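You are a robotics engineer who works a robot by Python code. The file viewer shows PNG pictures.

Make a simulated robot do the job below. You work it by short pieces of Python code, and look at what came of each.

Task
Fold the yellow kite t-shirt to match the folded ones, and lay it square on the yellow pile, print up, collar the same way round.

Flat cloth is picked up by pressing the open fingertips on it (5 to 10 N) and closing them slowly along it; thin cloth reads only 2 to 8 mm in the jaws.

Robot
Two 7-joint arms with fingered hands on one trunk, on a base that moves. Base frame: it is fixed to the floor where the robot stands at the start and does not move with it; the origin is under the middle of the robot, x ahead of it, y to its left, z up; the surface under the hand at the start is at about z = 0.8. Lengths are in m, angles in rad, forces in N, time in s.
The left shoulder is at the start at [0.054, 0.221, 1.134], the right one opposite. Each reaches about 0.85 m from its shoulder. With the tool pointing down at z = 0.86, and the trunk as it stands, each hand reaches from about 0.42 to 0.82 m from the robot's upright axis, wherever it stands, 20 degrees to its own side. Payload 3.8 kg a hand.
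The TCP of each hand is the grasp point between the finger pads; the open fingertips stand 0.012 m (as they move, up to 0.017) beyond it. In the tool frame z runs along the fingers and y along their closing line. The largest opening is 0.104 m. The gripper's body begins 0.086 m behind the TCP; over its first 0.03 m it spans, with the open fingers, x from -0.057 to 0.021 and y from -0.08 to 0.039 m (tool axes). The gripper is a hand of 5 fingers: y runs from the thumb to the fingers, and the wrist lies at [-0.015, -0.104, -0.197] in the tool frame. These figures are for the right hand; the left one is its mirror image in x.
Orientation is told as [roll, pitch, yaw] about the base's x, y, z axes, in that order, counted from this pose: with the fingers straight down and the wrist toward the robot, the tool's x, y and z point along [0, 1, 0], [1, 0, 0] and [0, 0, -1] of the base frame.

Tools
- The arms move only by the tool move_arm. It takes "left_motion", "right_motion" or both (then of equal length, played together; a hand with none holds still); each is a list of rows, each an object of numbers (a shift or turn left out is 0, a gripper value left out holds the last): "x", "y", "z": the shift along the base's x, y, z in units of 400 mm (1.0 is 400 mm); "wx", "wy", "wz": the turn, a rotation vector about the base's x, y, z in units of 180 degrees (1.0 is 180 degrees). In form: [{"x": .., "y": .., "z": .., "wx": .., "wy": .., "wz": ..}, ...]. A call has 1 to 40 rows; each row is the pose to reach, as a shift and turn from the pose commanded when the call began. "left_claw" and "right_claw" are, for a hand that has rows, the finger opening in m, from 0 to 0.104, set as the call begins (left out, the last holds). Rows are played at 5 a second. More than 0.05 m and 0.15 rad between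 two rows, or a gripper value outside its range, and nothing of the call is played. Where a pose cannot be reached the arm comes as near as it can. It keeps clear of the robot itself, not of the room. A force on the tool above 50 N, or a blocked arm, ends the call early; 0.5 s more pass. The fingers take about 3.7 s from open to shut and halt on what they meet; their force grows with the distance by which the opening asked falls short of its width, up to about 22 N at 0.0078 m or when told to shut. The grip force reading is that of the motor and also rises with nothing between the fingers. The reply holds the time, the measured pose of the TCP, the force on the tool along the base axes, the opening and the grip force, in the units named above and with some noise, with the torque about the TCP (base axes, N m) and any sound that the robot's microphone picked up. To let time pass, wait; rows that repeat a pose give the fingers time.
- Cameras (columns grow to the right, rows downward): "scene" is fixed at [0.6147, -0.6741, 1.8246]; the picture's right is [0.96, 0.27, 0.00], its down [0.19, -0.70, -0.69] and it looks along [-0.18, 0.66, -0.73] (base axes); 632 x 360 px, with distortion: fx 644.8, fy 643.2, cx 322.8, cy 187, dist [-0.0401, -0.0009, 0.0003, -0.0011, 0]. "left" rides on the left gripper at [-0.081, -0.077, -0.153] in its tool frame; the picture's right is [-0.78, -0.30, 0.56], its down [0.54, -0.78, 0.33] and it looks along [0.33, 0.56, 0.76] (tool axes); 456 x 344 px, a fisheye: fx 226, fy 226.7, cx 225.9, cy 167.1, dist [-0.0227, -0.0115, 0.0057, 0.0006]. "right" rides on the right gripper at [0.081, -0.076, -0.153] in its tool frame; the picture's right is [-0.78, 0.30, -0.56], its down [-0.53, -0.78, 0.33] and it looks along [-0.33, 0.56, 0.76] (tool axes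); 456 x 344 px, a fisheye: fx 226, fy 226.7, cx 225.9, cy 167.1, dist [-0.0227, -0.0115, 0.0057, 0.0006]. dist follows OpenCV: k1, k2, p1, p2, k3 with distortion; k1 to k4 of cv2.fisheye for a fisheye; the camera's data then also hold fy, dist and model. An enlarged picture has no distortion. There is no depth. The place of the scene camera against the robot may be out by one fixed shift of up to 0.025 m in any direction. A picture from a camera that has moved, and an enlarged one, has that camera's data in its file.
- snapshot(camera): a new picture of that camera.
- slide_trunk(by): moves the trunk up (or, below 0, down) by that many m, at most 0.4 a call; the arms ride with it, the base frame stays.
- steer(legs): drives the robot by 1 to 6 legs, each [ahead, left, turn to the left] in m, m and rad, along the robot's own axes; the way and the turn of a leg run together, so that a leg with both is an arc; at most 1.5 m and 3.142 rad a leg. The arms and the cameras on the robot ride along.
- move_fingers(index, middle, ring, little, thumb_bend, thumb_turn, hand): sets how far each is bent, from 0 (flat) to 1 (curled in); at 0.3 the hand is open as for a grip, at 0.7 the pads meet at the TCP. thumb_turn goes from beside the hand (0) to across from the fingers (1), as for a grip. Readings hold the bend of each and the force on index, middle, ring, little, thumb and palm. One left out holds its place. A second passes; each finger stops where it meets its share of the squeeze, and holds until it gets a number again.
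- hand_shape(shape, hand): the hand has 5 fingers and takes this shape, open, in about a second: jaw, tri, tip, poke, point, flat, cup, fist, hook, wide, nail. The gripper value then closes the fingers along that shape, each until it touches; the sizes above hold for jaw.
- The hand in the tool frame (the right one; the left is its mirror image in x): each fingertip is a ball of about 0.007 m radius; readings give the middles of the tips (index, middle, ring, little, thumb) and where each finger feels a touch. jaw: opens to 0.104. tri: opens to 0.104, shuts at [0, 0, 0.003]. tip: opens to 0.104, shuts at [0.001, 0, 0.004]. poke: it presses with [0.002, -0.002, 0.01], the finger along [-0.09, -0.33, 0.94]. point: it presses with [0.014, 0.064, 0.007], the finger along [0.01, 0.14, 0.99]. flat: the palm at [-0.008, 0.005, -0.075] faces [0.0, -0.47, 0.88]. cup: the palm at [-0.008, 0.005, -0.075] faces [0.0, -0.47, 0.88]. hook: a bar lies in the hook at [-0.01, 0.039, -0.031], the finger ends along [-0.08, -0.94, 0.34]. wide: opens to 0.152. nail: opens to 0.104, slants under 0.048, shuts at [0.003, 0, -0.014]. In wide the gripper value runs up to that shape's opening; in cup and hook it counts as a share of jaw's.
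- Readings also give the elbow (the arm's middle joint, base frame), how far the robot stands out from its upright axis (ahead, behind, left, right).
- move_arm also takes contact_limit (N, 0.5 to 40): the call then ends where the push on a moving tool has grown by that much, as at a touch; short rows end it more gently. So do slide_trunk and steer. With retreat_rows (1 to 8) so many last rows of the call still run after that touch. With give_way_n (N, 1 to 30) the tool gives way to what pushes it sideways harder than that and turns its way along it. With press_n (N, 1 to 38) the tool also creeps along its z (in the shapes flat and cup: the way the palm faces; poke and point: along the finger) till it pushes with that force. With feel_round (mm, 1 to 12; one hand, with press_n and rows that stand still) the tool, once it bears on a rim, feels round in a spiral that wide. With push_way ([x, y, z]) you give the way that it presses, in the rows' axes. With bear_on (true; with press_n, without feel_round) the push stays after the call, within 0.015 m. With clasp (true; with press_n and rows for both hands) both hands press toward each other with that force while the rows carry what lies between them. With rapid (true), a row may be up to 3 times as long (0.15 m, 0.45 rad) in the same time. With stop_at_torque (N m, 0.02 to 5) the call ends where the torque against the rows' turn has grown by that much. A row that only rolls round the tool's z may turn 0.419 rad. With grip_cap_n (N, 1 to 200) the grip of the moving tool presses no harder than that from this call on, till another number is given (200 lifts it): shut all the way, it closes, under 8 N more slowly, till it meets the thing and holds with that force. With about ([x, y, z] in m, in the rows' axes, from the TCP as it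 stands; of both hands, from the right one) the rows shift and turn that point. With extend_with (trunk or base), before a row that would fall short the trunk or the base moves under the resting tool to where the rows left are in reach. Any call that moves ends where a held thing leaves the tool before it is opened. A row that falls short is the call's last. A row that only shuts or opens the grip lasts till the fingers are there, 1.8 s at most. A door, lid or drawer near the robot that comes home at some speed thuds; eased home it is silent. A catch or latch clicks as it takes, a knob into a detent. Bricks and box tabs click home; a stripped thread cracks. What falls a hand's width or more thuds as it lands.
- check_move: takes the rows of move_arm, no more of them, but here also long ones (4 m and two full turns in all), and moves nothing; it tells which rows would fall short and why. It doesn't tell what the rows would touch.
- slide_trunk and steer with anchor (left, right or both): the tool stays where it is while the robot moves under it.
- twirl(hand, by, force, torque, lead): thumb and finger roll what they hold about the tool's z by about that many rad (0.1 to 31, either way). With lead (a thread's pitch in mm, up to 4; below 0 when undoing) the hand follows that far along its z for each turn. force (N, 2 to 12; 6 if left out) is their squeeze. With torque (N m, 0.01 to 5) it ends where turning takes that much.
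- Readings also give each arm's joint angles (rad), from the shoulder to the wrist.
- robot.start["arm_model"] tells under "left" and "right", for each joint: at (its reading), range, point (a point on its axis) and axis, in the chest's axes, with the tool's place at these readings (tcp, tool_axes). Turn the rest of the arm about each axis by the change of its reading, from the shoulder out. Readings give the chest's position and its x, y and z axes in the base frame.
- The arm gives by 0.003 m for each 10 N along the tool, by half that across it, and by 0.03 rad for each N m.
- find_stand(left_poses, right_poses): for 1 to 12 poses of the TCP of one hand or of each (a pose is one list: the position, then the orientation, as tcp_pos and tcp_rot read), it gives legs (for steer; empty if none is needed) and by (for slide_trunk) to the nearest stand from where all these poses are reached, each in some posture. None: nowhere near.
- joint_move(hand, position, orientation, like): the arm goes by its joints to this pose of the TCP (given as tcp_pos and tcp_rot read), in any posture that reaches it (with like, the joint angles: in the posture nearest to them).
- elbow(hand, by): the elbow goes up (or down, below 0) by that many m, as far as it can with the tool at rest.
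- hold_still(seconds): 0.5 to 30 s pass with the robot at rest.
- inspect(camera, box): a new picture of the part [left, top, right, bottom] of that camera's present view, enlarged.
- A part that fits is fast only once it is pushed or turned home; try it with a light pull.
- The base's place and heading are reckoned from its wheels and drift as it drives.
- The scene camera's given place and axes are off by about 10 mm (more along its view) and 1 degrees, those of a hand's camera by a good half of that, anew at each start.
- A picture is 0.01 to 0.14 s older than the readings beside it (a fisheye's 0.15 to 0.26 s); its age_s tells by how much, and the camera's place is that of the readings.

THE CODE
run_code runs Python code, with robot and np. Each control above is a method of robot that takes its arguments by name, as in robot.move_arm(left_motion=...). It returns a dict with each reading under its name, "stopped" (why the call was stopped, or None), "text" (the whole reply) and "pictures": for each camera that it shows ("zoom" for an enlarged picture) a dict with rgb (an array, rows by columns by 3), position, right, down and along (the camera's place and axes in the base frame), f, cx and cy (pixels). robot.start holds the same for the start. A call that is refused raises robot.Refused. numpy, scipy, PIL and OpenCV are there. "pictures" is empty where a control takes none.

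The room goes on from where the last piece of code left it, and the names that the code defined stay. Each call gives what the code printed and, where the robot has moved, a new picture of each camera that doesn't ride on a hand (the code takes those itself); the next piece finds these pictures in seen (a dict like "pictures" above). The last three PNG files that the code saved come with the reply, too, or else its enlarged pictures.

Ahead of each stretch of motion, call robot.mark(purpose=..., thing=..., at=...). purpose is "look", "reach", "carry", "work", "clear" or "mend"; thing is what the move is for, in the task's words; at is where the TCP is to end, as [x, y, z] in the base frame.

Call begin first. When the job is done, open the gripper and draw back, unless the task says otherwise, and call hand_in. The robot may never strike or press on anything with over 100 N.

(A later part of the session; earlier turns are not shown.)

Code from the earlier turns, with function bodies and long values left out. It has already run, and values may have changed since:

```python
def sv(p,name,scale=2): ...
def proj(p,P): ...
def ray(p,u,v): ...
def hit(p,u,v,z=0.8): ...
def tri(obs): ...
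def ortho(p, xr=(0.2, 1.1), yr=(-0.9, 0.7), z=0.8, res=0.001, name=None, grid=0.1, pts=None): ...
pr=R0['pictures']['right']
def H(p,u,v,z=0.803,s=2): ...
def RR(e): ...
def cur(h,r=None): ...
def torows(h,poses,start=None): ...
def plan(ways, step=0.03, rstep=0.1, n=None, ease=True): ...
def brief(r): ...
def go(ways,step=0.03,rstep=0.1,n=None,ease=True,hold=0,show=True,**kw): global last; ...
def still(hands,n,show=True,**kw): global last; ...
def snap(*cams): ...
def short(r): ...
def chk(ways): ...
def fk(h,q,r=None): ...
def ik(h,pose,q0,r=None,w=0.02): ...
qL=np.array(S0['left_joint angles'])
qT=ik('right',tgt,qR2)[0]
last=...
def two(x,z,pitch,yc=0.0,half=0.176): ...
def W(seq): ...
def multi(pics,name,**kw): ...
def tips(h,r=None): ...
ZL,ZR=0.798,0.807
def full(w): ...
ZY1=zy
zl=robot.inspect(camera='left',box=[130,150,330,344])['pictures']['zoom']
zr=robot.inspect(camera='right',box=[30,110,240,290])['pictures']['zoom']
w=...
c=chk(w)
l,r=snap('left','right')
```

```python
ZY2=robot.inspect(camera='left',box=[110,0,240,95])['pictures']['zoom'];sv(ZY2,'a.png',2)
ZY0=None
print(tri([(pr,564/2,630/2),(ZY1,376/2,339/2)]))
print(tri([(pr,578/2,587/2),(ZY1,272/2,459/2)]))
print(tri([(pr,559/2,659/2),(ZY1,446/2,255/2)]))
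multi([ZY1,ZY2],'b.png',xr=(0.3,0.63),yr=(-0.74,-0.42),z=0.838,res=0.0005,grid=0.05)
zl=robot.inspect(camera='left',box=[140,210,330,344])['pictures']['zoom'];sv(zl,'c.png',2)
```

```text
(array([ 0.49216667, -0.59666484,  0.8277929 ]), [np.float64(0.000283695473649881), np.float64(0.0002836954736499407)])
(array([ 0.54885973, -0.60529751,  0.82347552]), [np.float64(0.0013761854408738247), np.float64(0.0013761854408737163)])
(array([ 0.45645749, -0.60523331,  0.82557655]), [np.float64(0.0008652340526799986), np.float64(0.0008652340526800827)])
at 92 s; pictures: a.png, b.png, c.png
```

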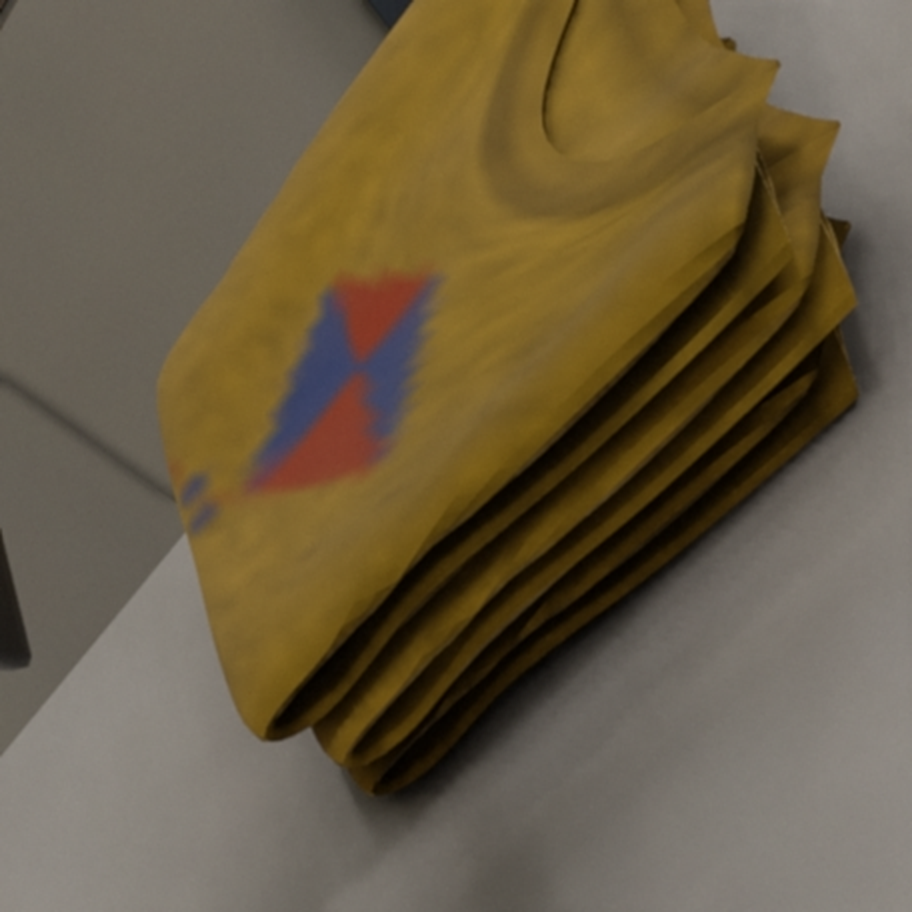

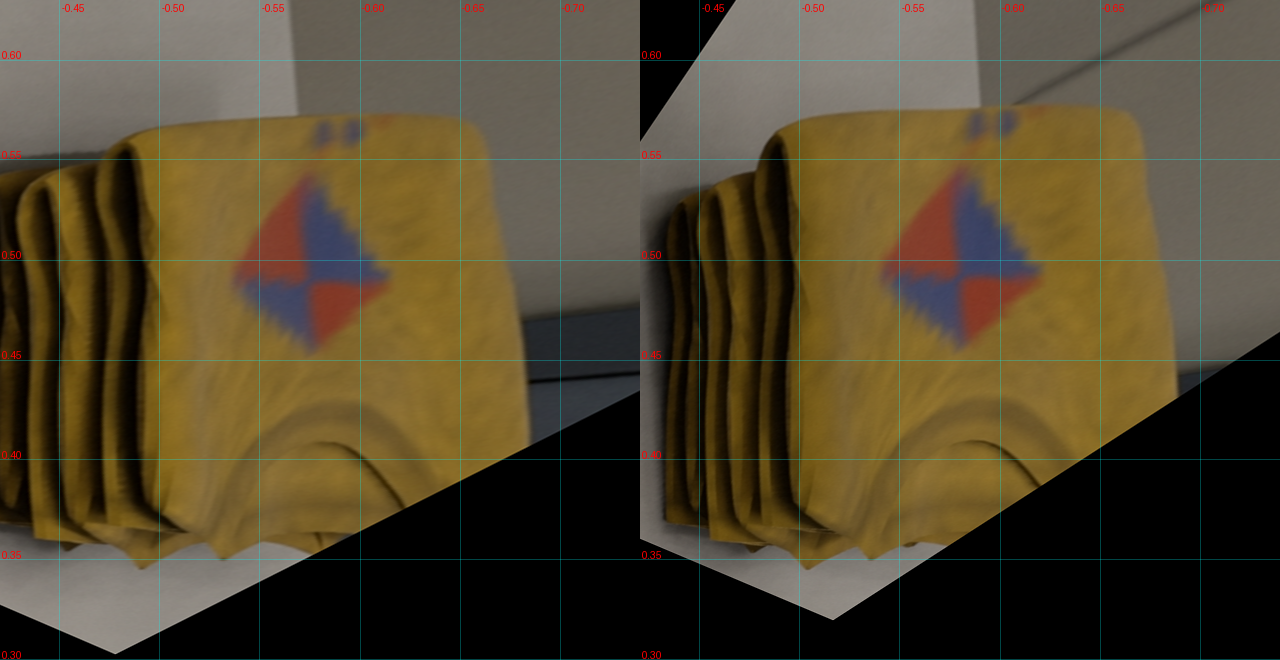

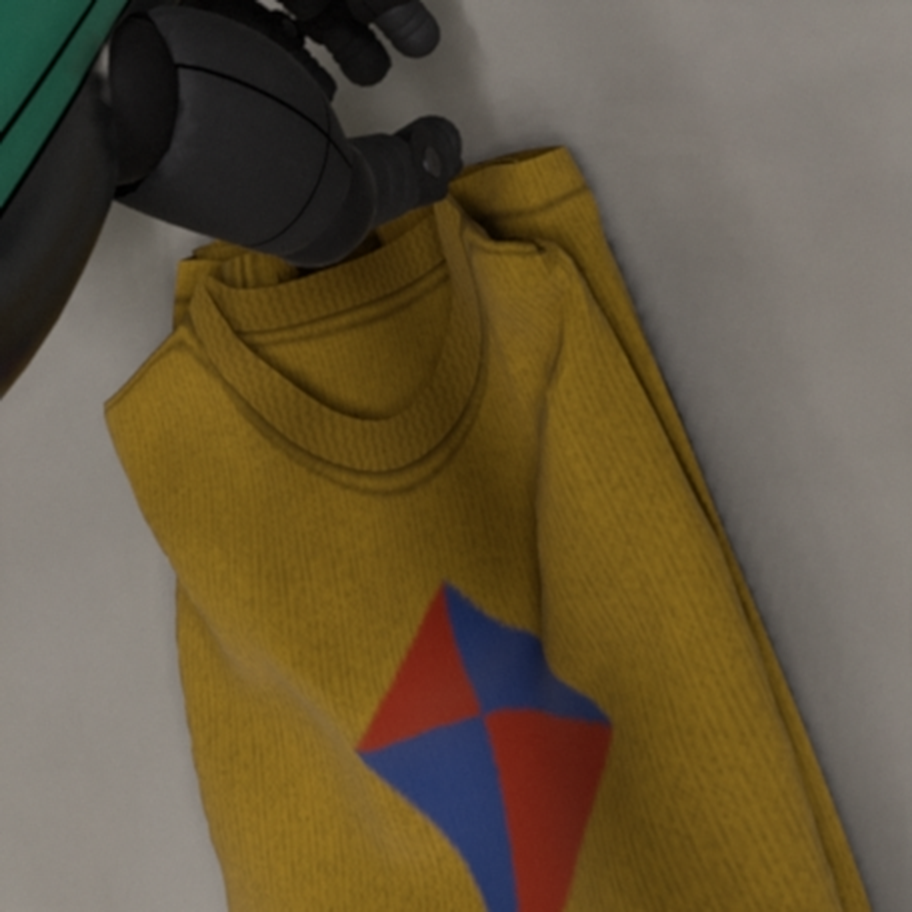

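```python
def caps(h,q,r=None):
    p,Rm,pts=fk(h,q,r); m=1 if h=='right' else -1
    T=lambda x,y,z:p+Rm@np.array([m*x,y,z])
    return {'upper':(pts[1],pts[3],0.05),'fore':(pts[3],pts[5],0.035),'wrist':(pts[5],T(-0.015,-0.06,-0.14),0.048),
      'palm1':(T(0,-0.04,-0.12),T(0,0.02,-0.075),0.025),'palm2':(T(-0.035,-0.04,-0.12),T(-0.035,0.02,-0.075),0.025),
      'f1':(T(0.008,0.035,-0.06),T(0.006,0.025,0),0.012),'f4':(T(-0.045,0.035,-0.06),T(-0.043,0.025,-0.01),0.012),
      'thumb':(T(0,-0.035,-0.08),T(0,-0.022,0),0.017),'cam':(T(0.081,-0.076,-0.153),T(0.086,-0.085,-0.165),0.024),'stalk':(T(0.086,-0.085,-0.165),T(0.0,-0.08,-0.165),0.012)}
def segd(a,b,c,d):
    s=np.linspace(0,1,15)[:,None]; return np.linalg.norm((a+(b-a)*s)[:,None]-(c+(d-c)*s)[None],axis=-1).min()
def clear(pl_,pr_,ql=None,qr=None,r=None):
    sl=ik('left',np.array(pl_),last['left_joint angles'] if ql is None else ql,r); sr=ik('right',np.array(pr_),last['right_joint angles'] if qr is None else qr,r)
    cl,cr=caps('left',sl[0],r),caps('right',sr[0],r)
    D=sorted((round(segd(a[0],a[1],b[0],b[1])-a[2]-b[2],3),ka,kb) for ka,a in cl.items() for kb,b in cr.items())
    print('  err',round(sl[1],3),round(sr[1],3),'qL',sl[0].round(2),'qR',sr[0].round(2),[(float(d[0]),d[1],d[2]) for d in D[:3]])
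    return sl[0],sr[0]
for yl,yr_ in [(0,0),(-0.3,0.3),(-0.4,0.4),(-0.2,0.5),(-0.5,0.2),(-0.5,0.5)]:
    print(yl,yr_); a=[0.452,-0.145,0.81,0,0,yl]; b=[0.595,-0.142,0.817,0,0,yr_]
    clear(a,b,qL,qT)
    chk({'left':[[0.44,-0.145,0.89,0,0,yl],a],'right':[[0.605,-0.142,0.89,0,0,yr_],b]})
```

```text
0 0
  err 0.0 0.0 qL [ 1.18  0.02 -1.45  1.6   0.38 -1.63  1.47] qR [ 1.1   0.7  -1.11  1.69  0.6  -1.23  0.93] [(-0.01, 'cam', 'fore'), (0.002, 'stalk', 'fore'), (0.023, 'palm1', 'wrist')]
every row is in reach
-0.3 0.3
  err 0.0 0.0 qL [ 1.17  0.11 -1.42  1.68  0.43 -1.45  1.19] qR [ 1.1   0.75 -1.1   1.66  0.8  -1.06  0.57] [(0.027, 'wrist', 'cam'), (0.031, 'palm1', 'wrist'), (0.031, 'palm2', 'cam')]
every row is in reach
-0.4 0.4
  err 0.0 0.0 qL [ 1.16  0.14 -1.41  1.69  0.45 -1.38  1.09] qR [ 1.1   0.76 -1.09  1.64  0.88 -1.02  0.43] [(0.016, 'wrist', 'cam'), (0.023, 'palm2', 'cam'), (0.028, 'wrist', 'stalk')]
every row is in reach
-0.2 0.5
  err 0.0 0.0 qL [ 1.17  0.08 -1.43  1.66  0.4  -1.51  1.29] qR [ 1.1   0.76 -1.07  1.61  0.97 -0.99  0.27] [(0.018, 'wrist', 'cam'), (0.025, 'palm2', 'cam'), (0.03, 'wrist', 'stalk')]
every row is in reach
-0.5 0.2
  err 0.0 0.0 qL [ 1.16  0.17 -1.4   1.7   0.49 -1.32  0.99] qR [ 1.1   0.74 -1.11  1.68  0.73 -1.11  0.7 ] [(0.026, 'wrist', 'cam'), (0.027, 'palm2', 'wrist'), (0.028, 'palm1', 'wrist')]
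every row is in reach
-0.5 0.5
  err 0.0 0.0 qL [ 1.16  0.17 -1.4   1.7   0.49 -1.32  0.99] qR [ 1.1   0.76 -1.07  1.61  0.97 -0.99  0.27] [(0.007, 'wrist', 'cam'), (0.018, 'palm2', 'cam'), (0.019, 'wrist', 'stalk')]
every row is in reach
at 92 s; pictures: scene
```

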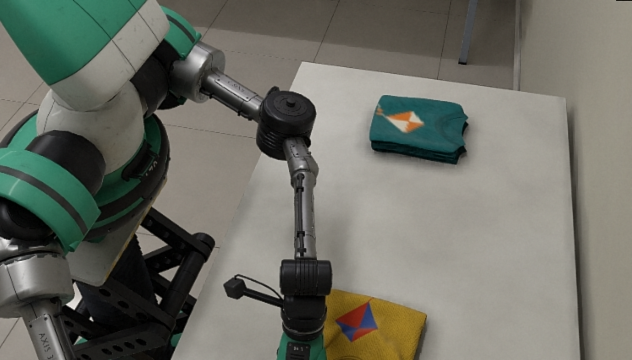

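```python
w={'left':[[0.445,-0.2,0.895,0,0.1,-1.1],[0.44,-0.145,0.885,0,0,-0.3]],'right':[[0.603,-0.205,0.905,0,-0.2,1.0],[0.607,-0.142,0.893,0,0,0.25]]}
P=plan(w,0.03,0.1); ql,qr=last['left_joint angles'],last['right_joint angles']
for i in range(0,len(P['left']),3): ql,qr=clear(P['left'][i],P['right'][i],ql,qr)
c=chk(w)
```

```text
err 0.0 0.0 qL [ 1.54 -0.17 -1.49  1.11  1.41 -1.19 -0.16] qR [ 1.07  0.84 -0.84  1.17  2.13 -1.18 -1.33] [(0.042, 'palm1', 'cam'), (0.042, 'palm2', 'cam'), (0.052, 'palm2', 'palm1')]
  err 0.0 0.0 qL [ 1.54 -0.   -1.46  1.4   1.26 -1.13  0.23] qR [ 1.16  0.92 -0.93  1.41  1.84 -1.02 -0.85] [(0.03, 'palm1', 'cam'), (0.035, 'palm2', 'cam'), (0.042, 'wrist', 'cam')]
  err 0.0 0.0 qL [ 1.52  0.09 -1.47  1.6   1.03 -1.17  0.64] qR [ 1.22  0.92 -1.01  1.56  1.51 -0.97 -0.35] [(0.016, 'wrist', 'cam'), (0.021, 'palm2', 'cam'), (0.022, 'palm1', 'cam')]
  err 0.0 0.0 qL [ 1.5   0.13 -1.49  1.73  0.83 -1.3   1.01] qR [ 1.26  0.85 -1.06  1.64  1.18 -1.05  0.15] [(0.016, 'wrist', 'cam'), (0.024, 'palm2', 'cam'), (0.028, 'wrist', 'stalk')]
  err 0.0 0.0 qL [ 1.48  0.13 -1.5   1.78  0.71 -1.48  1.3 ] qR [ 1.27  0.76 -1.1   1.67  0.93 -1.18  0.56] [(0.047, 'palm2', 'cam'), (0.048, 'wrist', 'cam'), (0.049, 'palm1', 'wrist')]
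every row is in reach
at 92 s; pictures: scene
```

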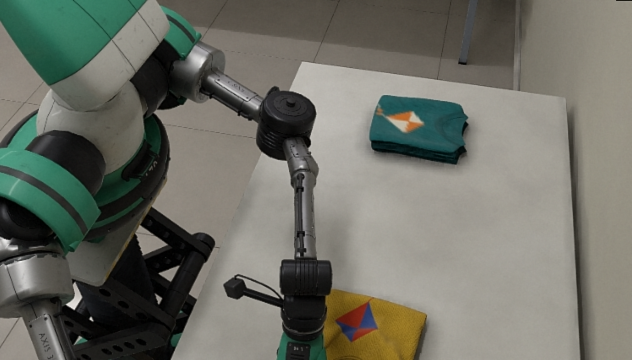

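```python
w={'left':[[0.425,-0.195,0.895,0,0.08,-1.0],[0.438,-0.145,0.885,0,0,-0.3]],'right':[[0.625,-0.2,0.905,0,-0.15,0.9],[0.612,-0.142,0.893,0,0,0.25]]}
c=chk(w)
if 'every row' in c['text']:
    robot.mark(purpose='reach',thing='folded yellow kite t-shirt (both sides near the collar)',at=[0.6,-0.142,0.817])
    go(w,step=0.03,rstep=0.1,left_claw=0.03,right_claw=0.03)
    l,r=snap('left','right')
    P=np.r_[tips('left'),tips('right')]
    ortho(l,xr=(0.38,0.68),yr=(-0.26,0.06),z=ZL+0.012,res=0.0004,name='a.png',grid=0.05,pts=P)
    ortho(r,xr=(0.38,0.68),yr=(-0.26,0.06),z=ZR+0.012,res=0.0004,name='b.png',grid=0.05,pts=P)
    sv(r,'c.png')
```

```text
every row is in reach
t 95.7 stopped None
left [0.4373, -0.1448, 0.8848] [-0.001, -0.007, -0.298] F [-0.2, 0.1, 0.1] gap 0.0298 gf 0.1 ff [0.0, 0.0, 0.1, 0.0, 0.1, 0.0]
right [0.6128, -0.1426, 0.8927] [0.003, 0.0, 0.253] F [0.1, 0.3, -0.2] gap 0.0309 gf 0.0 ff [0.1, 0.1, 0.0, 0.1, 0.1, 0.0]
["left joints allow a turn about the tool's z of: [2.094, -1.396]", "right joints allow a turn about the tool's z of: [2.094, -1.745]"]
at 96 s; pictures: scene, a.png, b.png, c.png
```

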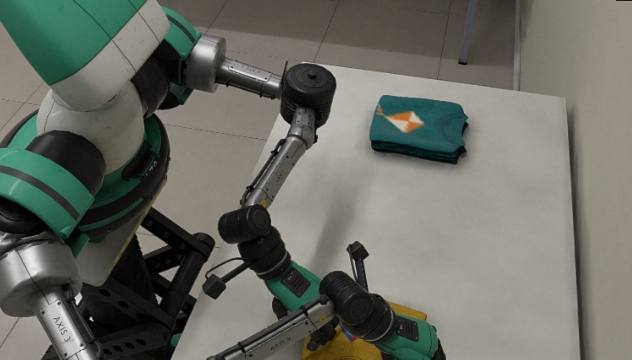

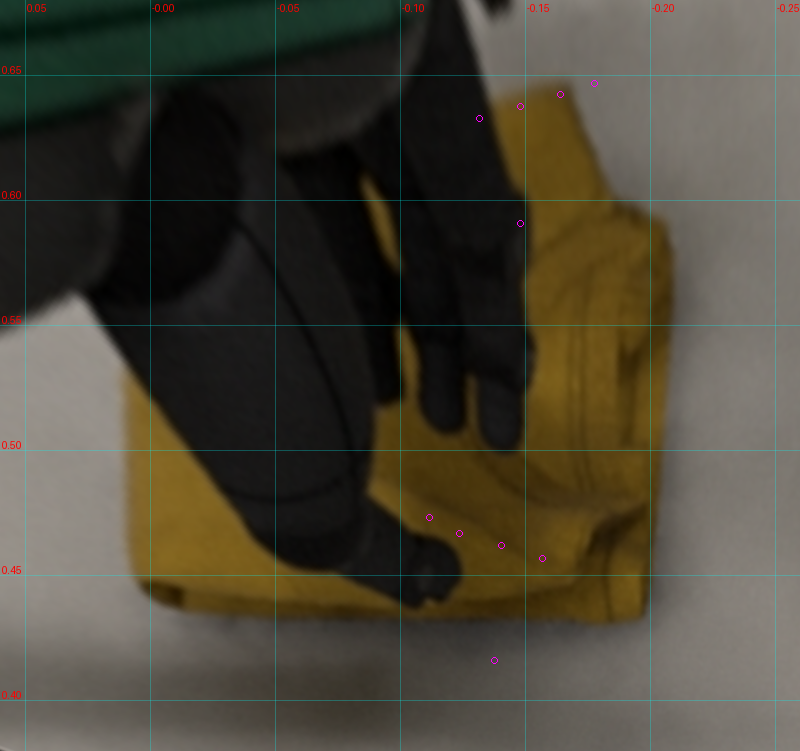

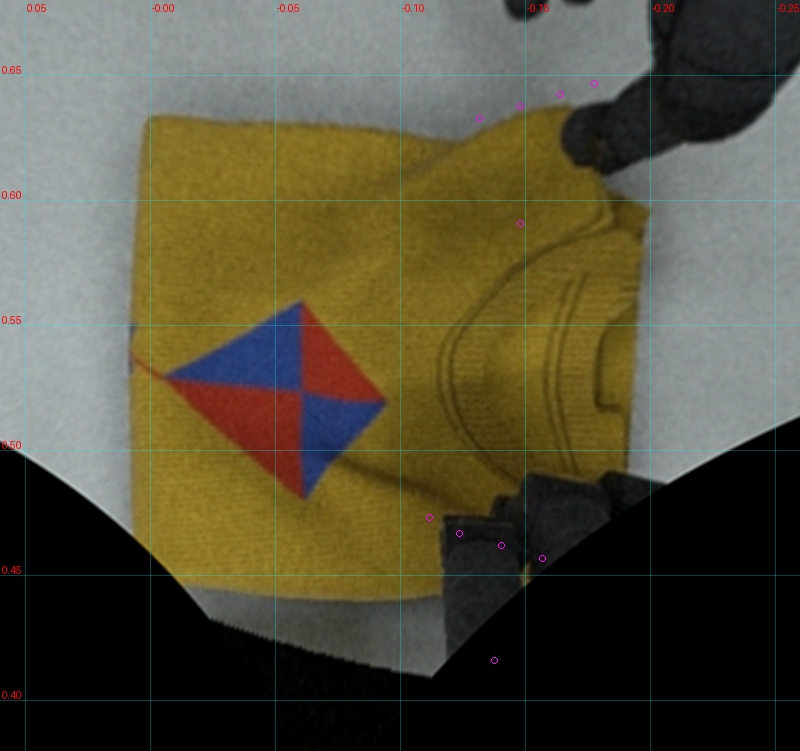

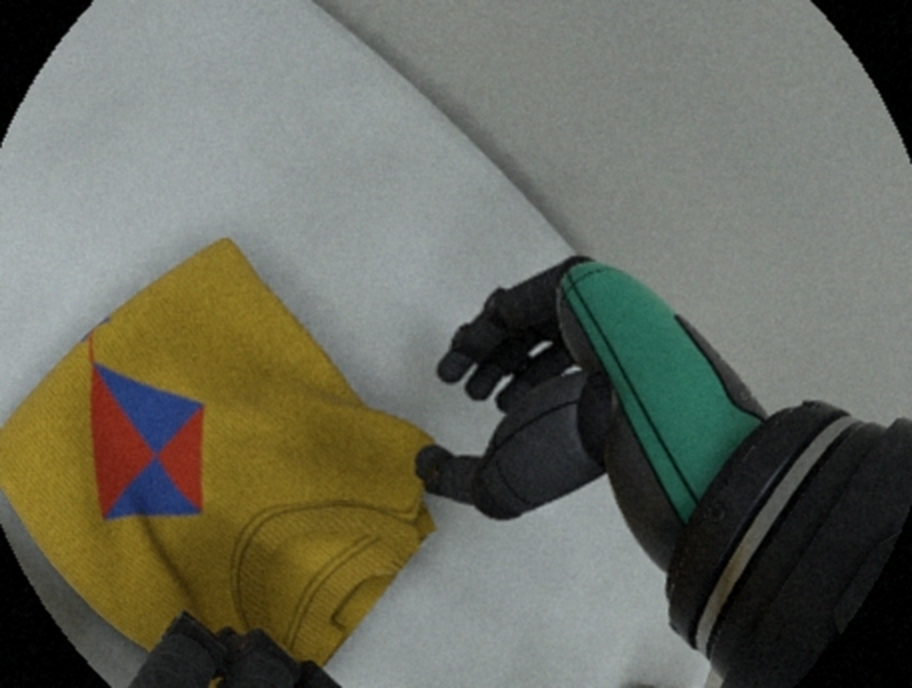

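```python
w={'left':[[0.443,-0.142,0.85,0,0,-0.3],[0.445,-0.142,0.814,0,0,-0.3]],'right':[[0.61,-0.139,0.858,0,0,0.25],[0.608,-0.138,0.822,0,0,0.25]]}
go(w,step=0.014,left_claw=0.033,right_claw=0.037,show=False)
still(['left','right'],6,press_n=7)
print(last['left_torque'],last['right_torque'])
sv(robot.inspect(camera='left',box=[150,130,330,290])['pictures']['zoom'],'a.png',2)
sv(robot.inspect(camera='right',box=[120,130,300,290])['pictures']['zoom'],'b.png',2)
```

```text
t 99.6 stopped None
left [0.4451, -0.142, 0.813] [0.002, -0.002, -0.3] F [-0.6, 0.2, 6.7] gap 0.0333 gf 0.1 ff [0.1, 0.0, 0.0, 0.1, 0.1, 0.0]
right [0.6079, -0.1377, 0.8215] [-0.005, 0.002, 0.255] F [1.0, 0.0, 7.8] gap 0.0369 gf 0.1 ff [0.0, 0.1, 0.1, 0.0, 0.1, 0.0]
["left joints allow a turn about the tool's z of: [2.094, -1.222]", "right joints allow a turn about the tool's z of: [1.92, -1.745]"]
[0.03, -0.19, 0.04] [-0.08, 0.19, -0.02]
at 100 s; pictures: scene, a.png, b.png
```

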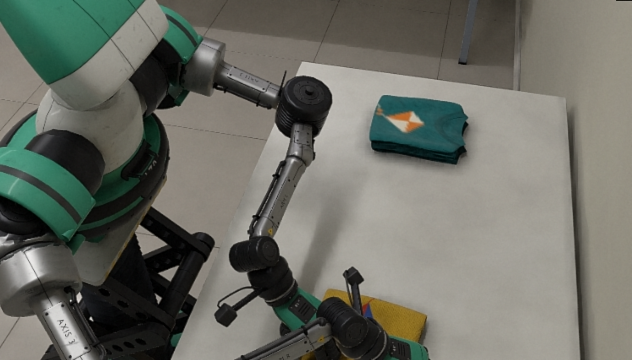

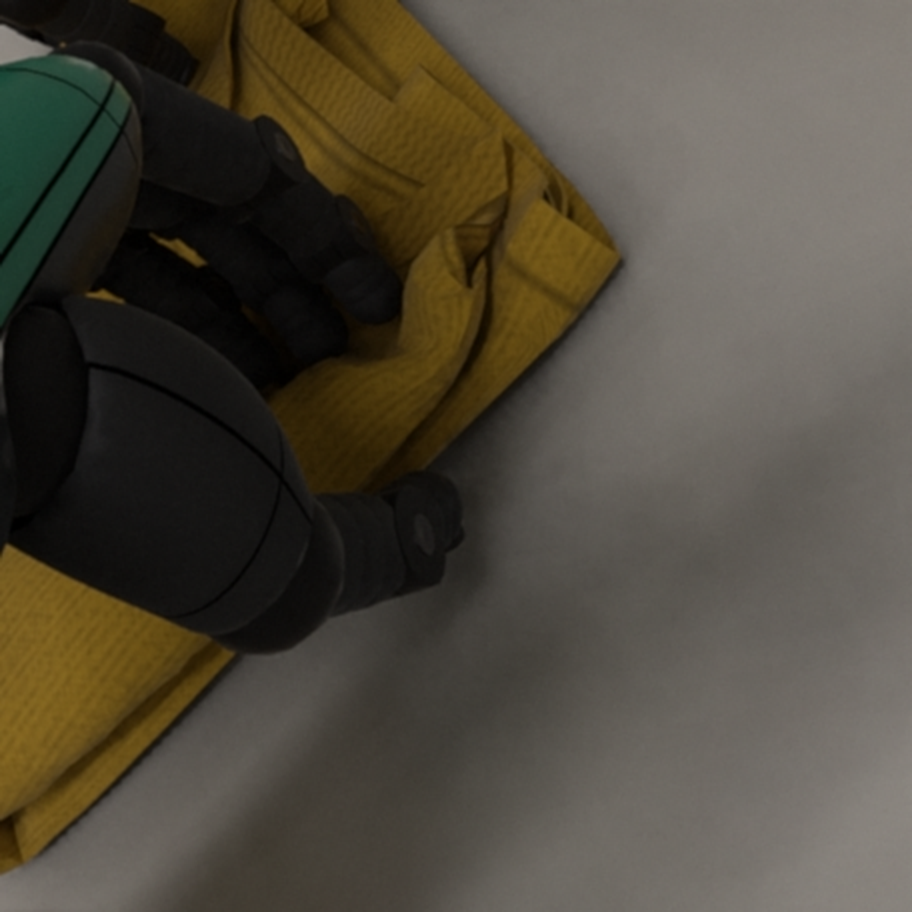

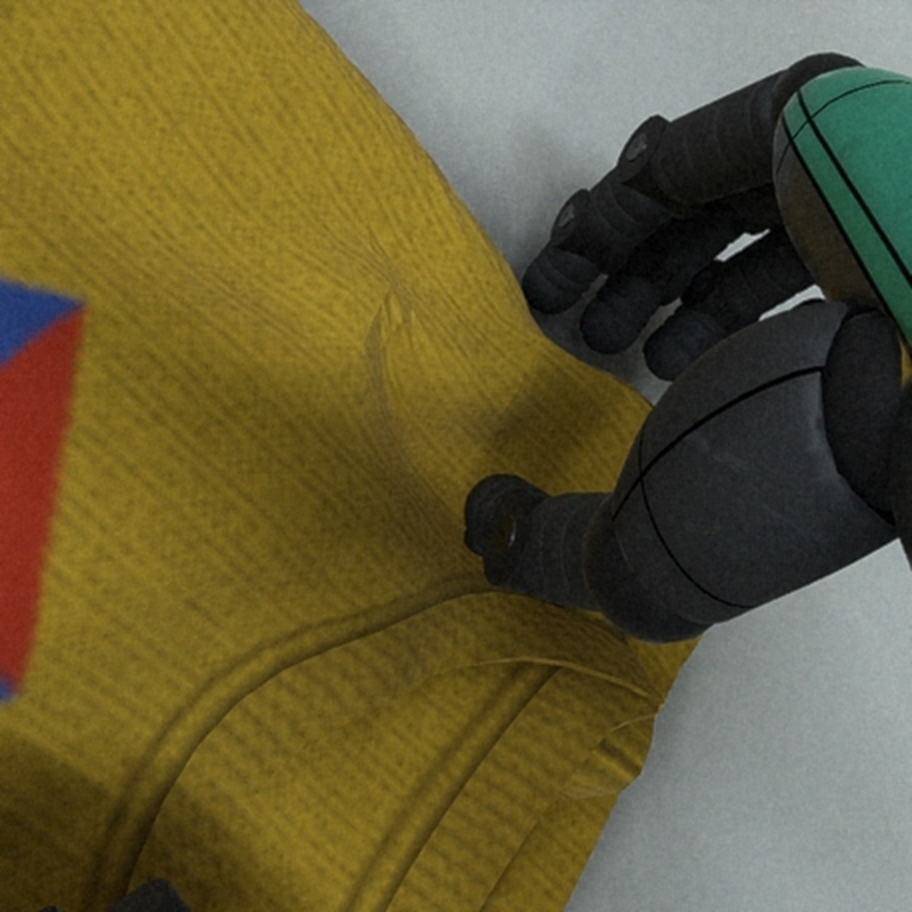

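```python
robot.mark(purpose='work',thing='folded yellow kite t-shirt (pinch both sides through all layers)',at=[0.598,-0.138,0.819])
cl,cr=cur('left'),cur('right')
go({'left':[[cl[0],cl[1],cl[2],0,-0.15,-0.3]],'right':[[cr[0],cr[1],cr[2],0,0.15,0.25]]},n=4,ease=False,hold=3,press_n=8)
print(last['left_torque'],last['right_torque']); print(tips('left').round(4),tips('right').round(4))
```

```text
t 101.7 stopped None
left [0.4442, -0.1426, 0.811] [-0.002, -0.146, -0.302] F [-1.5, 1.4, 9.0] gap 0.0306 gf 0.0 ff [0.1, 0.1, 0.0, 0.0, 6.3, 0.0]
right [0.6078, -0.137, 0.8188] [0.002, 0.143, 0.248] F [1.7, 0.1, 7.4] gap 0.0379 gf 0.1 ff [6.2, 0.1, 0.1, 0.1, 0.0, 0.0]
["left joints allow a turn about the tool's z of: [1.047, -1.571]", "right joints allow a turn about the tool's z of: [1.92, -1.396]"]
[-0.05, 0.07, -0.04] [0.06, -0.14, -0.04]
[[ 0.4659 -0.1552  0.8094]
 [ 0.4708 -0.14    0.8096]
 [ 0.4755 -0.1222  0.8139]
 [ 0.4792 -0.1104  0.8259]
 [ 0.422  -0.1358  0.805 ]] [[ 0.6312 -0.1242  0.8113]
 [ 0.6343 -0.1415  0.8113]
 [ 0.6391 -0.1584  0.8155]
 [ 0.6475 -0.1711  0.8273]
 [ 0.5808 -0.1427  0.82  ]]
at 102 s; pictures: scene
```

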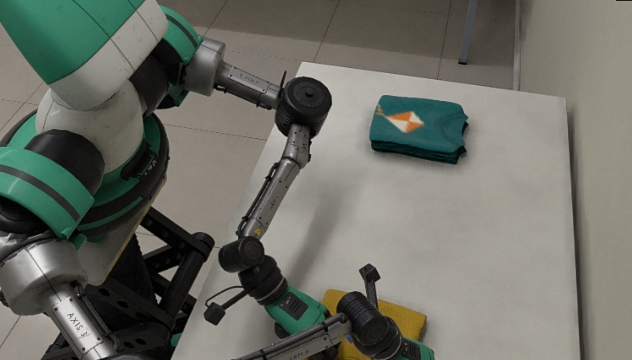

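```python
cl,cr=cur('left'),cur('right')
go({'left':[[cl[0]+0.008,cl[1]-0.001,cl[2]-0.002,*cl[3:]]],'right':[[cr[0]-0.011,cr[1]-0.002,cr[2]-0.002,*cr[3:]]]},n=6,ease=False,hold=4,press_n=8,left_claw=0.0,right_claw=0.0)
sv(robot.inspect(camera='left',box=[150,130,330,290])['pictures']['zoom'],'a.png',2)
sv(robot.inspect(camera='right',box=[120,130,300,290])['pictures']['zoom'],'b.png',2)
```

```text
t 104.6 stopped None
left [0.4532, -0.1432, 0.8116] [-0.001, -0.153, -0.3] F [0.6, 1.1, 8.1] gap 0.0001 gf 22.2 ff [0.0, 0.0, 0.0, 0.0, 0.0, 0.0]
right [0.5951, -0.1393, 0.8177] [0.0, 0.153, 0.248] F [-1.7, -0.1, 9.7] gap 0.0 gf 21.9 ff [0.1, 0.0, 0.1, 0.0, 0.0, 0.0]
["left joints allow a turn about the tool's z of: [1.047, -1.571]", "right joints allow a turn about the tool's z of: [1.92, -1.396]"]
at 105 s; pictures: scene, a.png, b.png
```

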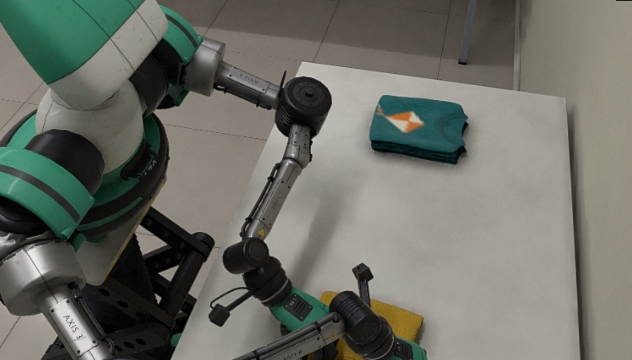

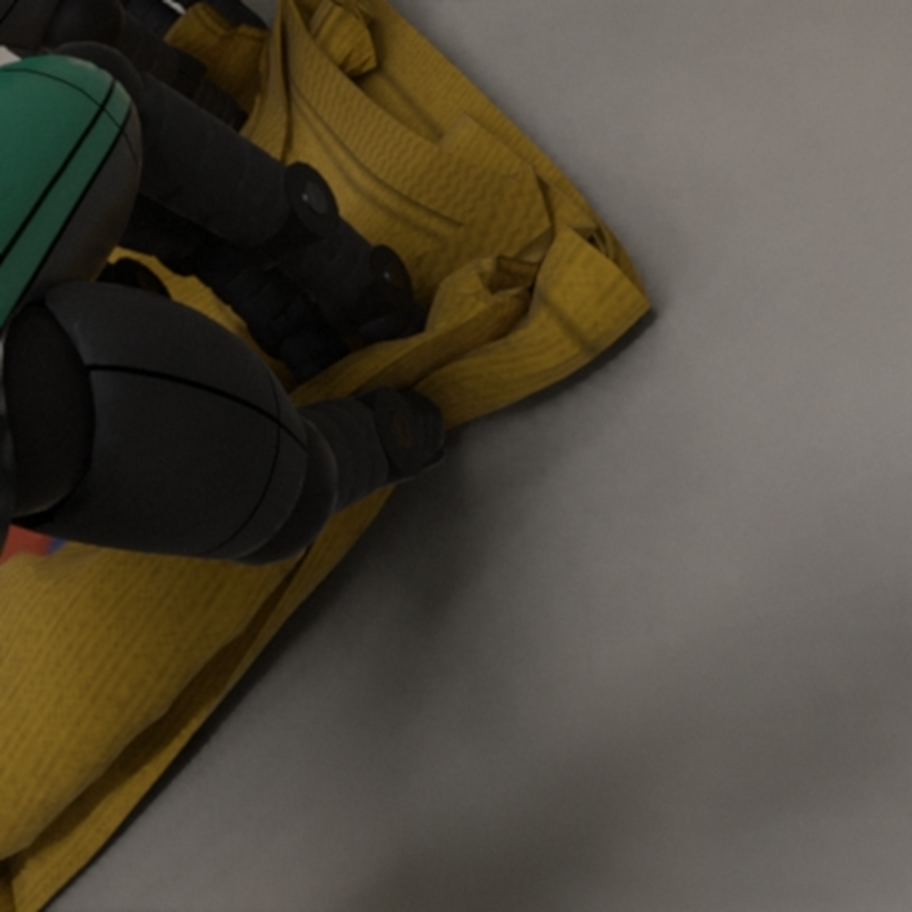

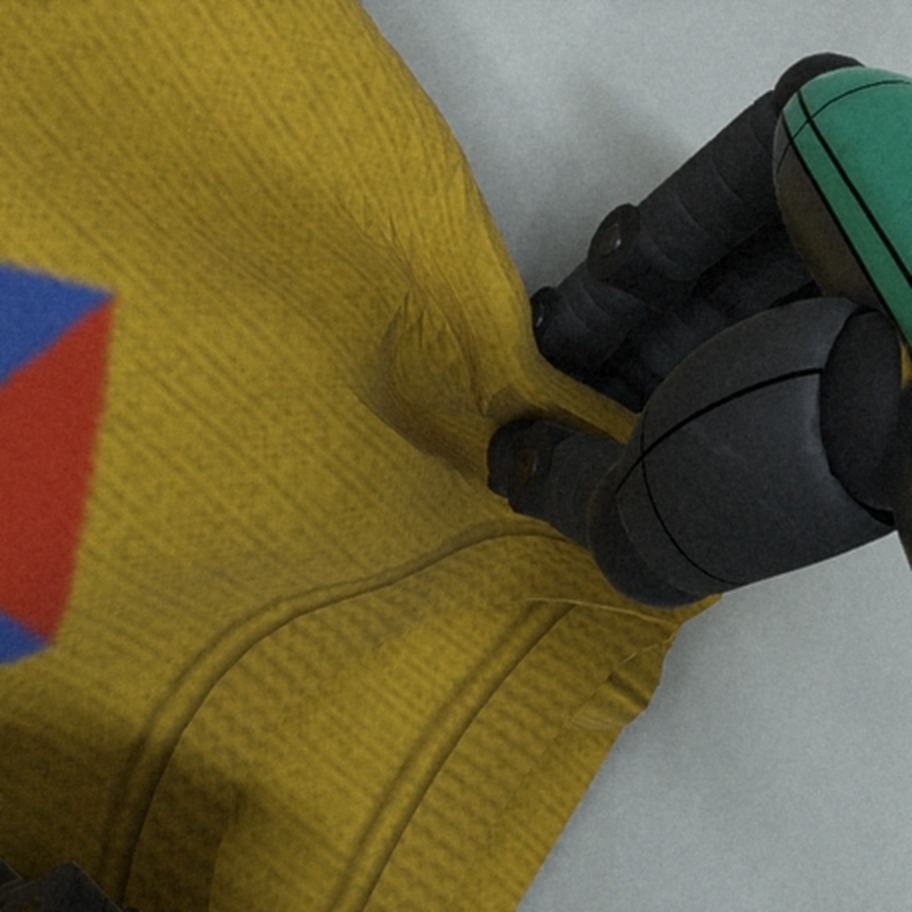

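```python
robot.mark(purpose='carry',thing='folded yellow kite t-shirt (to the yellow pile)',at=[0.42,-0.655,0.86])
GL,GR=cur('left'),cur('right')
go({'left':[GL+[0,0.012,0.065,0,0,0]],'right':[GR+[0,0.012,0.065,0,0,0]]},step=0.012)
l,r=snap('left','right'); sv(l,'a.png');sv(r,'b.png')
sv(robot.inspect(camera='left',box=[170,100,370,300])['pictures']['zoom'],'c.png',2)
```

```text
t 107.0 stopped None
left [0.4532, -0.1305, 0.8721] [0.0, -0.145, -0.3] F [-0.2, -0.2, -0.4] gap 0.0001 gf 21.4 ff [0.1, 0.0, 0.0, 0.0, 0.0, 0.0]
right [0.5966, -0.1284, 0.8777] [-0.002, 0.153, 0.248] F [-0.1, 0.1, -0.9] gap 0.0 gf 21.8 ff [0.0, 0.1, 0.1, 0.0, 0.1, 0.0]
["left joints allow a turn about the tool's z of: [2.269, -1.571]", "right joints allow a turn about the tool's z of: [1.92, -1.571]"]
at 108 s; pictures: scene, a.png, b.png, c.png
```

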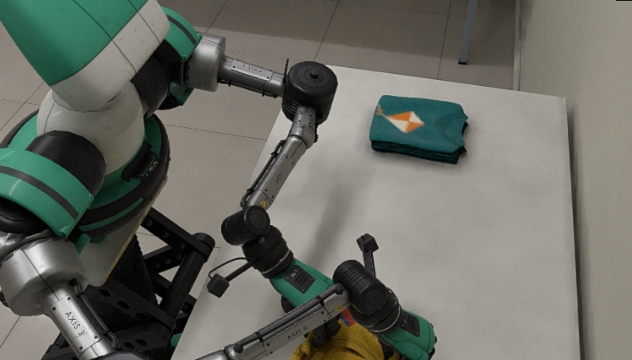

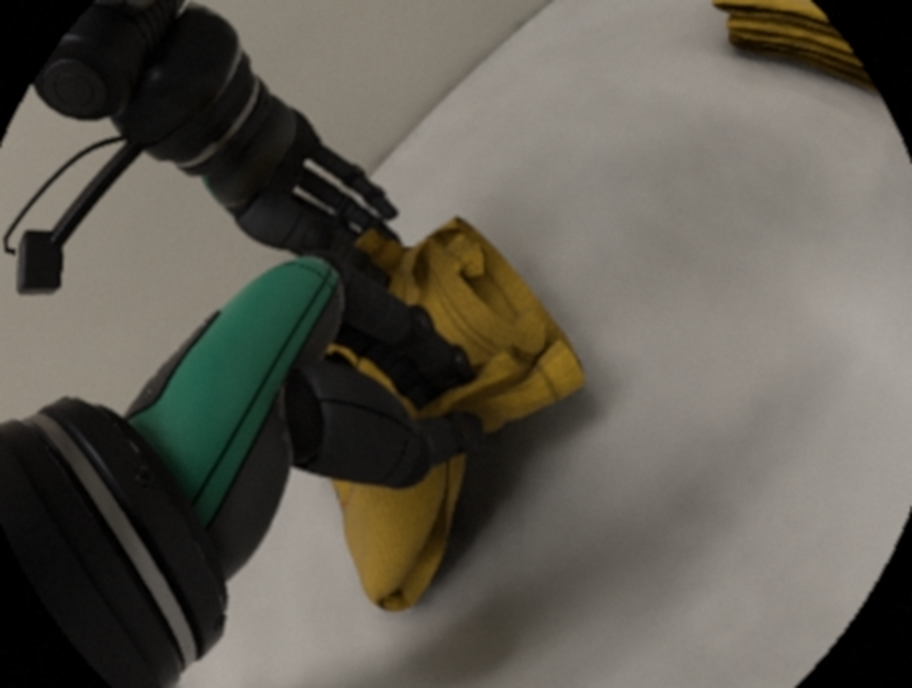

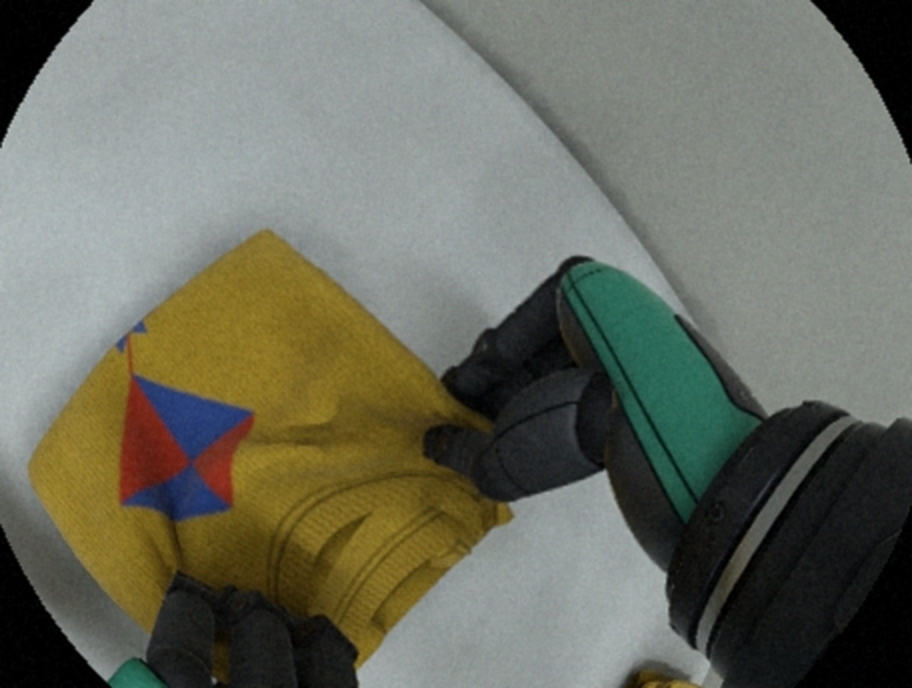

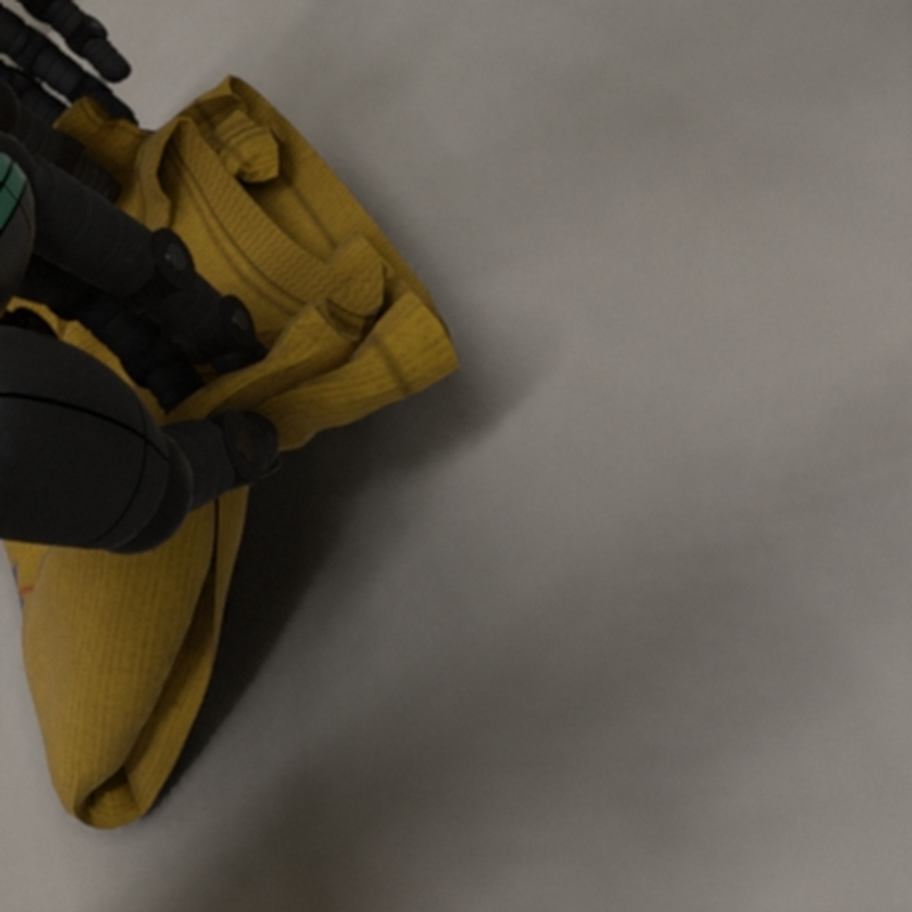

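```python
HL,HR=cur('left'),cur('right'); HC=(HL[:3]+HR[:3])/2
def Rz(a): return np.array([[np.cos(a),-np.sin(a),0],[np.sin(a),np.cos(a),0],[0,0,1]])
def pair(c,a):
    return [np.r_[np.array(c)+Rz(a)@(H_[:3]-HC),H_[3],H_[4],H_[5]+a] for H_ in(HL,HR)]
def rel(p,b):
    q=np.array(p,float); q[:3]=Rz(-b[2])@(q[:3]-[b[0],b[1],0]); q[5]-=b[2]; return q
print(last['robot x, y, heading'],last['stands out'],last['chest position'])
for b in [(-0.05,-0.30,-0.45),(-0.07,-0.34,-0.5),(-0.06,-0.28,-0.6),(-0.09,-0.40,-0.4)]:
    print(b); seq=[]
    ql,qr=last['left_joint angles'],last['right_joint angles']
    for c in [(0.55,-0.575,1.0),(0.5,-0.578,0.93),(0.42,-0.581,0.855),(0.42,-0.581,0.95)]:
        a_,b_=[rel(p,b) for p in pair(c,-1.48)]; seq.append((a_,b_)); ql,qr=clear(a_,b_,ql,qr)
    print(np.round(seq[0],3)); chk(W(seq))
```

```text
[-0.0004, -0.0029, -0.005] [0.66, 0.32, 0.31, 0.46] [0.0156, -0.0001, 1.1395]
(-0.05, -0.3, -0.45)
  err 0.0 0.001 qL [ 1.38  0.43 -0.77  1.15  1.55 -1.43 -0.78] qR [ 1.83 -0.23 -1.33  0.24  0.92 -1.55  1.22] [(0.055, 'palm1', 'wrist'), (0.057, 'palm2', 'wrist'), (0.063, 'f4', 'thumb')]
  err 0.0 0.0 qL [ 1.18  0.51 -0.8   1.42  1.5  -1.29 -0.69] qR [ 1.63  0.19 -1.37  1.02  0.9  -1.68  1.54] [(0.055, 'palm1', 'wrist'), (0.057, 'palm2', 'wrist'), (0.063, 'f4', 'thumb')]
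  err 0.0 0.0 qL [ 0.96  0.58 -0.87  1.7   1.36 -1.13 -0.56] qR [ 1.47  0.48 -1.41  1.5   0.86 -1.69  1.75] [(0.055, 'palm1', 'wrist'), (0.057, 'palm2', 'wrist'), (0.063, 'f4', 'thumb')]
  err 0.0 0.0 qL [ 1.12  0.57 -0.82  1.75  1.43 -1.28 -0.43] qR [ 1.61  0.47 -1.33  1.52  0.95 -1.84  1.69] [(0.055, 'palm1', 'wrist'), (0.057, 'palm2', 'wrist'), (0.063, 'f4', 'thumb')]
[[ 0.622  0.074  0.997  0.    -0.145 -1.33 ]
 [ 0.698 -0.048  1.003 -0.002  0.153 -0.782]]
every row is in reach
(-0.07, -0.34, -0.5)
  err 0.0 0.013 qL [ 1.33  0.58 -0.71  1.22  1.6  -1.47 -0.81] qR [ 1.84 -0.36 -1.35  0.19  0.93 -1.49  1.27] [(0.057, 'palm1', 'wrist'), (0.057, 'palm2', 'cam'), (0.064, 'f1', 'wrist')]
  err 0.0 0.011 qL [ 1.11  0.67 -0.72  1.49  1.56 -1.32 -0.74] qR [ 1.74 -0.38 -1.49  0.15  1.03 -1.51  1.27] [(0.053, 'palm2', 'wrist'), (0.057, 'palm1', 'wrist'), (0.06, 'f4', 'thumb')]
  err 0.0 0.045 qL [ 0.87  0.75 -0.77  1.77  1.45 -1.12 -0.62] qR [ 1.61 -0.38 -1.56  0.11  1.06 -1.57  1.27] [(0.058, 'palm2', 'wrist'), (0.064, 'f4', 'wrist'), (0.067, 'f4', 'thumb')]
  err 0.0 0.046 qL [ 1.04  0.75 -0.72  1.83  1.52 -1.28 -0.48] qR [ 1.79 -0.38 -1.56  0.11  1.15 -1.71  1.19] [(0.065, 'palm2', 'wrist'), (0.067, 'f4', 'thumb'), (0.072, 'f4', 'wrist')]
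[[ 0.616  0.15   0.997  0.    -0.145 -1.28 ]
 [ 0.698  0.032  1.003 -0.002  0.153 -0.732]]
right hand would fall short: row 1 (row 1: the arm is stretched; short by 0.029 m and 0.122 rad; another posture of the arm reaches the last pose; with extend_with the robot looks for a place from which the rows are in reach)
(-0.06, -0.28, -0.6)
  err 0.0 0.021 qL [ 1.33  0.61 -0.74  1.25  1.58 -1.4  -0.73] qR [ 1.83 -0.36 -1.35  0.19  0.94 -1.4   1.19] [(0.053, 'palm2', 'cam'), (0.056, 'palm1', 'wrist'), (0.062, 'f1', 'wrist')]
  err 0.0 0.003 qL [ 1.13  0.69 -0.76  1.5   1.53 -1.25 -0.64] qR [ 1.74 -0.38 -1.43  0.13  0.98 -1.41  1.17] [(0.056, 'palm1', 'wrist'), (0.056, 'palm2', 'wrist'), (0.063, 'f4', 'thumb')]
  err 0.0 0.036 qL [ 0.91  0.75 -0.82  1.76  1.39 -1.06 -0.5 ] qR [ 1.62 -0.38 -1.56  0.07  1.08 -1.46  1.14] [(0.062, 'palm2', 'wrist'), (0.068, 'f4', 'wrist'), (0.07, 'f4', 'thumb')]
  err 0.0 0.037 qL [ 1.07  0.75 -0.77  1.82  1.46 -1.23 -0.38] qR [ 1.79 -0.38 -1.56  0.06  1.18 -1.6   1.06] [(0.068, 'palm2', 'wrist'), (0.07, 'f4', 'thumb'), (0.074, 'f4', 'wrist')]
[[ 0.624  0.156  0.997  0.    -0.145 -1.18 ]
 [ 0.717  0.046  1.003 -0.002  0.153 -0.632]]
right hand would fall short: row 1, 2 (row 1: the arm is stretched; short by 0.047 m and 0.157 rad; another posture of the arm reaches the last pose; with extend_with the robot looks for a place from which the rows are in reach)
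(-0.09, -0.4, -0.4)
  err 0.0 0.013 qL [ 1.37  0.51 -0.69  1.08  1.6  -1.55 -0.95] qR [ 1.84 -0.36 -1.35  0.19  0.92 -1.54  1.36] [(0.058, 'palm1', 'wrist'), (0.058, 'palm2', 'cam'), (0.066, 'f1', 'wrist')]
  err 0.0 0.012 qL [ 1.13  0.62 -0.69  1.39  1.59 -1.41 -0.87] qR [ 1.74 -0.38 -1.47  0.16  1.   -1.57  1.37] [(0.051, 'palm2', 'wrist'), (0.055, 'palm1', 'wrist'), (0.058, 'f4', 'thumb')]
  err 0.0 0.046 qL [ 0.86  0.73 -0.72  1.71  1.52 -1.21 -0.77] qR [ 1.6  -0.38 -1.55  0.17  1.02 -1.64  1.41] [(0.048, 'palm2', 'wrist'), (0.055, 'f4', 'wrist'), (0.059, 'f4', 'thumb')]
  err 0.0 0.0 qL [ 1.03  0.73 -0.67  1.76  1.58 -1.36 -0.63] qR [ 1.67  0.25 -1.4   1.37  1.01 -1.87  1.84] [(0.055, 'palm1', 'wrist'), (0.057, 'palm2', 'wrist'), (0.063, 'f4', 'thumb')]
[[ 0.623  0.151  0.997  0.    -0.145 -1.38 ]
 [ 0.692  0.025  1.003 -0.002  0.153 -0.832]]
right hand would fall short: row 1 (row 1: the arm is stretched; short by 0.026 m and 0.122 rad; another posture of the arm reaches the last pose; with extend_with the robot looks for a place from which the rows are in reach)
at 110 s; pictures: scene
```

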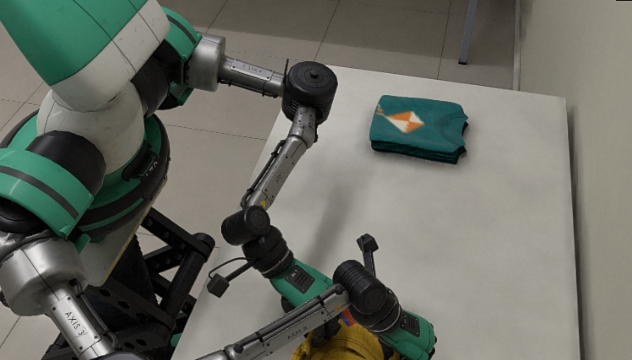

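```python
bT=(-0.04,-0.28,-0.5); b0=last['robot x, y, heading']
cE=rel(np.r_[0.535,-0.577,1.01,0,0,0],bT)[:3]; print(cE)
seq=[pair(HC+[0.005,0.03,0.07],0),pair([0.56,-0.06,1.0],-0.25),pair(cE,-1.48-bT[2])]
ql,qr=last['left_joint angles'],last['right_joint angles']
for a_,b_ in seq: ql,qr=clear(a_,b_,ql,qr)
c=chk(W(seq+[[rel(p,bT) for p in pair((0.42,-0.581,0.855),-1.48)]]))
if 'every row' in c['text']:
    go(W(seq),step=0.016,rstep=0.06)
    l,r=snap('left','right'); sv(l,'a.png');sv(r,'b.png')
    sv(robot.inspect(camera='scene',box=[330,150,600,360])['pictures']['zoom'],'c.png',2)
```

```text
[0.64699936 0.01502766 1.01      ]
  err 0.0 0.0 qL [ 1.61  0.31 -1.5   1.99  0.7  -1.48  1.38] qR [ 1.52  0.59 -1.22  1.53  1.09 -1.4   0.63] [(0.055, 'palm1', 'wrist'), (0.057, 'palm2', 'wrist'), (0.063, 'f4', 'thumb')]
  err 0.0 0.0 qL [ 1.65  0.57 -1.36  2.02  0.96 -1.25  0.94] qR [ 1.65  0.42 -1.22  1.33  1.05 -1.54  0.83] [(0.055, 'palm1', 'wrist'), (0.057, 'palm2', 'wrist'), (0.063, 'f4', 'thumb')]
  err 0.0 0.0 qL [ 1.43  0.55 -0.92  1.29  1.65 -1.33 -0.66] qR [ 1.81 -0.1  -1.31  0.51  0.91 -1.63  1.27] [(0.055, 'palm1', 'wrist'), (0.057, 'palm2', 'wrist'), (0.063, 'f4', 'thumb')]
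every row is in reach
t 116.0 stopped None
left [0.6061, 0.0733, 1.0071] [-0.002, -0.145, -1.278] F [0.1, -0.3, -0.5] gap 0.0001 gf 22.3 ff [0.0, 0.0, 0.0, 0.0, 0.0, 0.1]
right [0.6876, -0.0437, 1.0127] [0.001, 0.148, -0.733] F [-0.2, 0.7, -0.7] gap 0.0 gf 21.6 ff [0.1, 0.1, 0.0, 0.1, 0.0, 0.0]
["left joints allow a turn about the tool's z of: [0.873, -2.443]", "right joints allow a turn about the tool's z of: [0.0, -1.745]"]
at 117 s; pictures: scene, a.png, b.png, c.png
```

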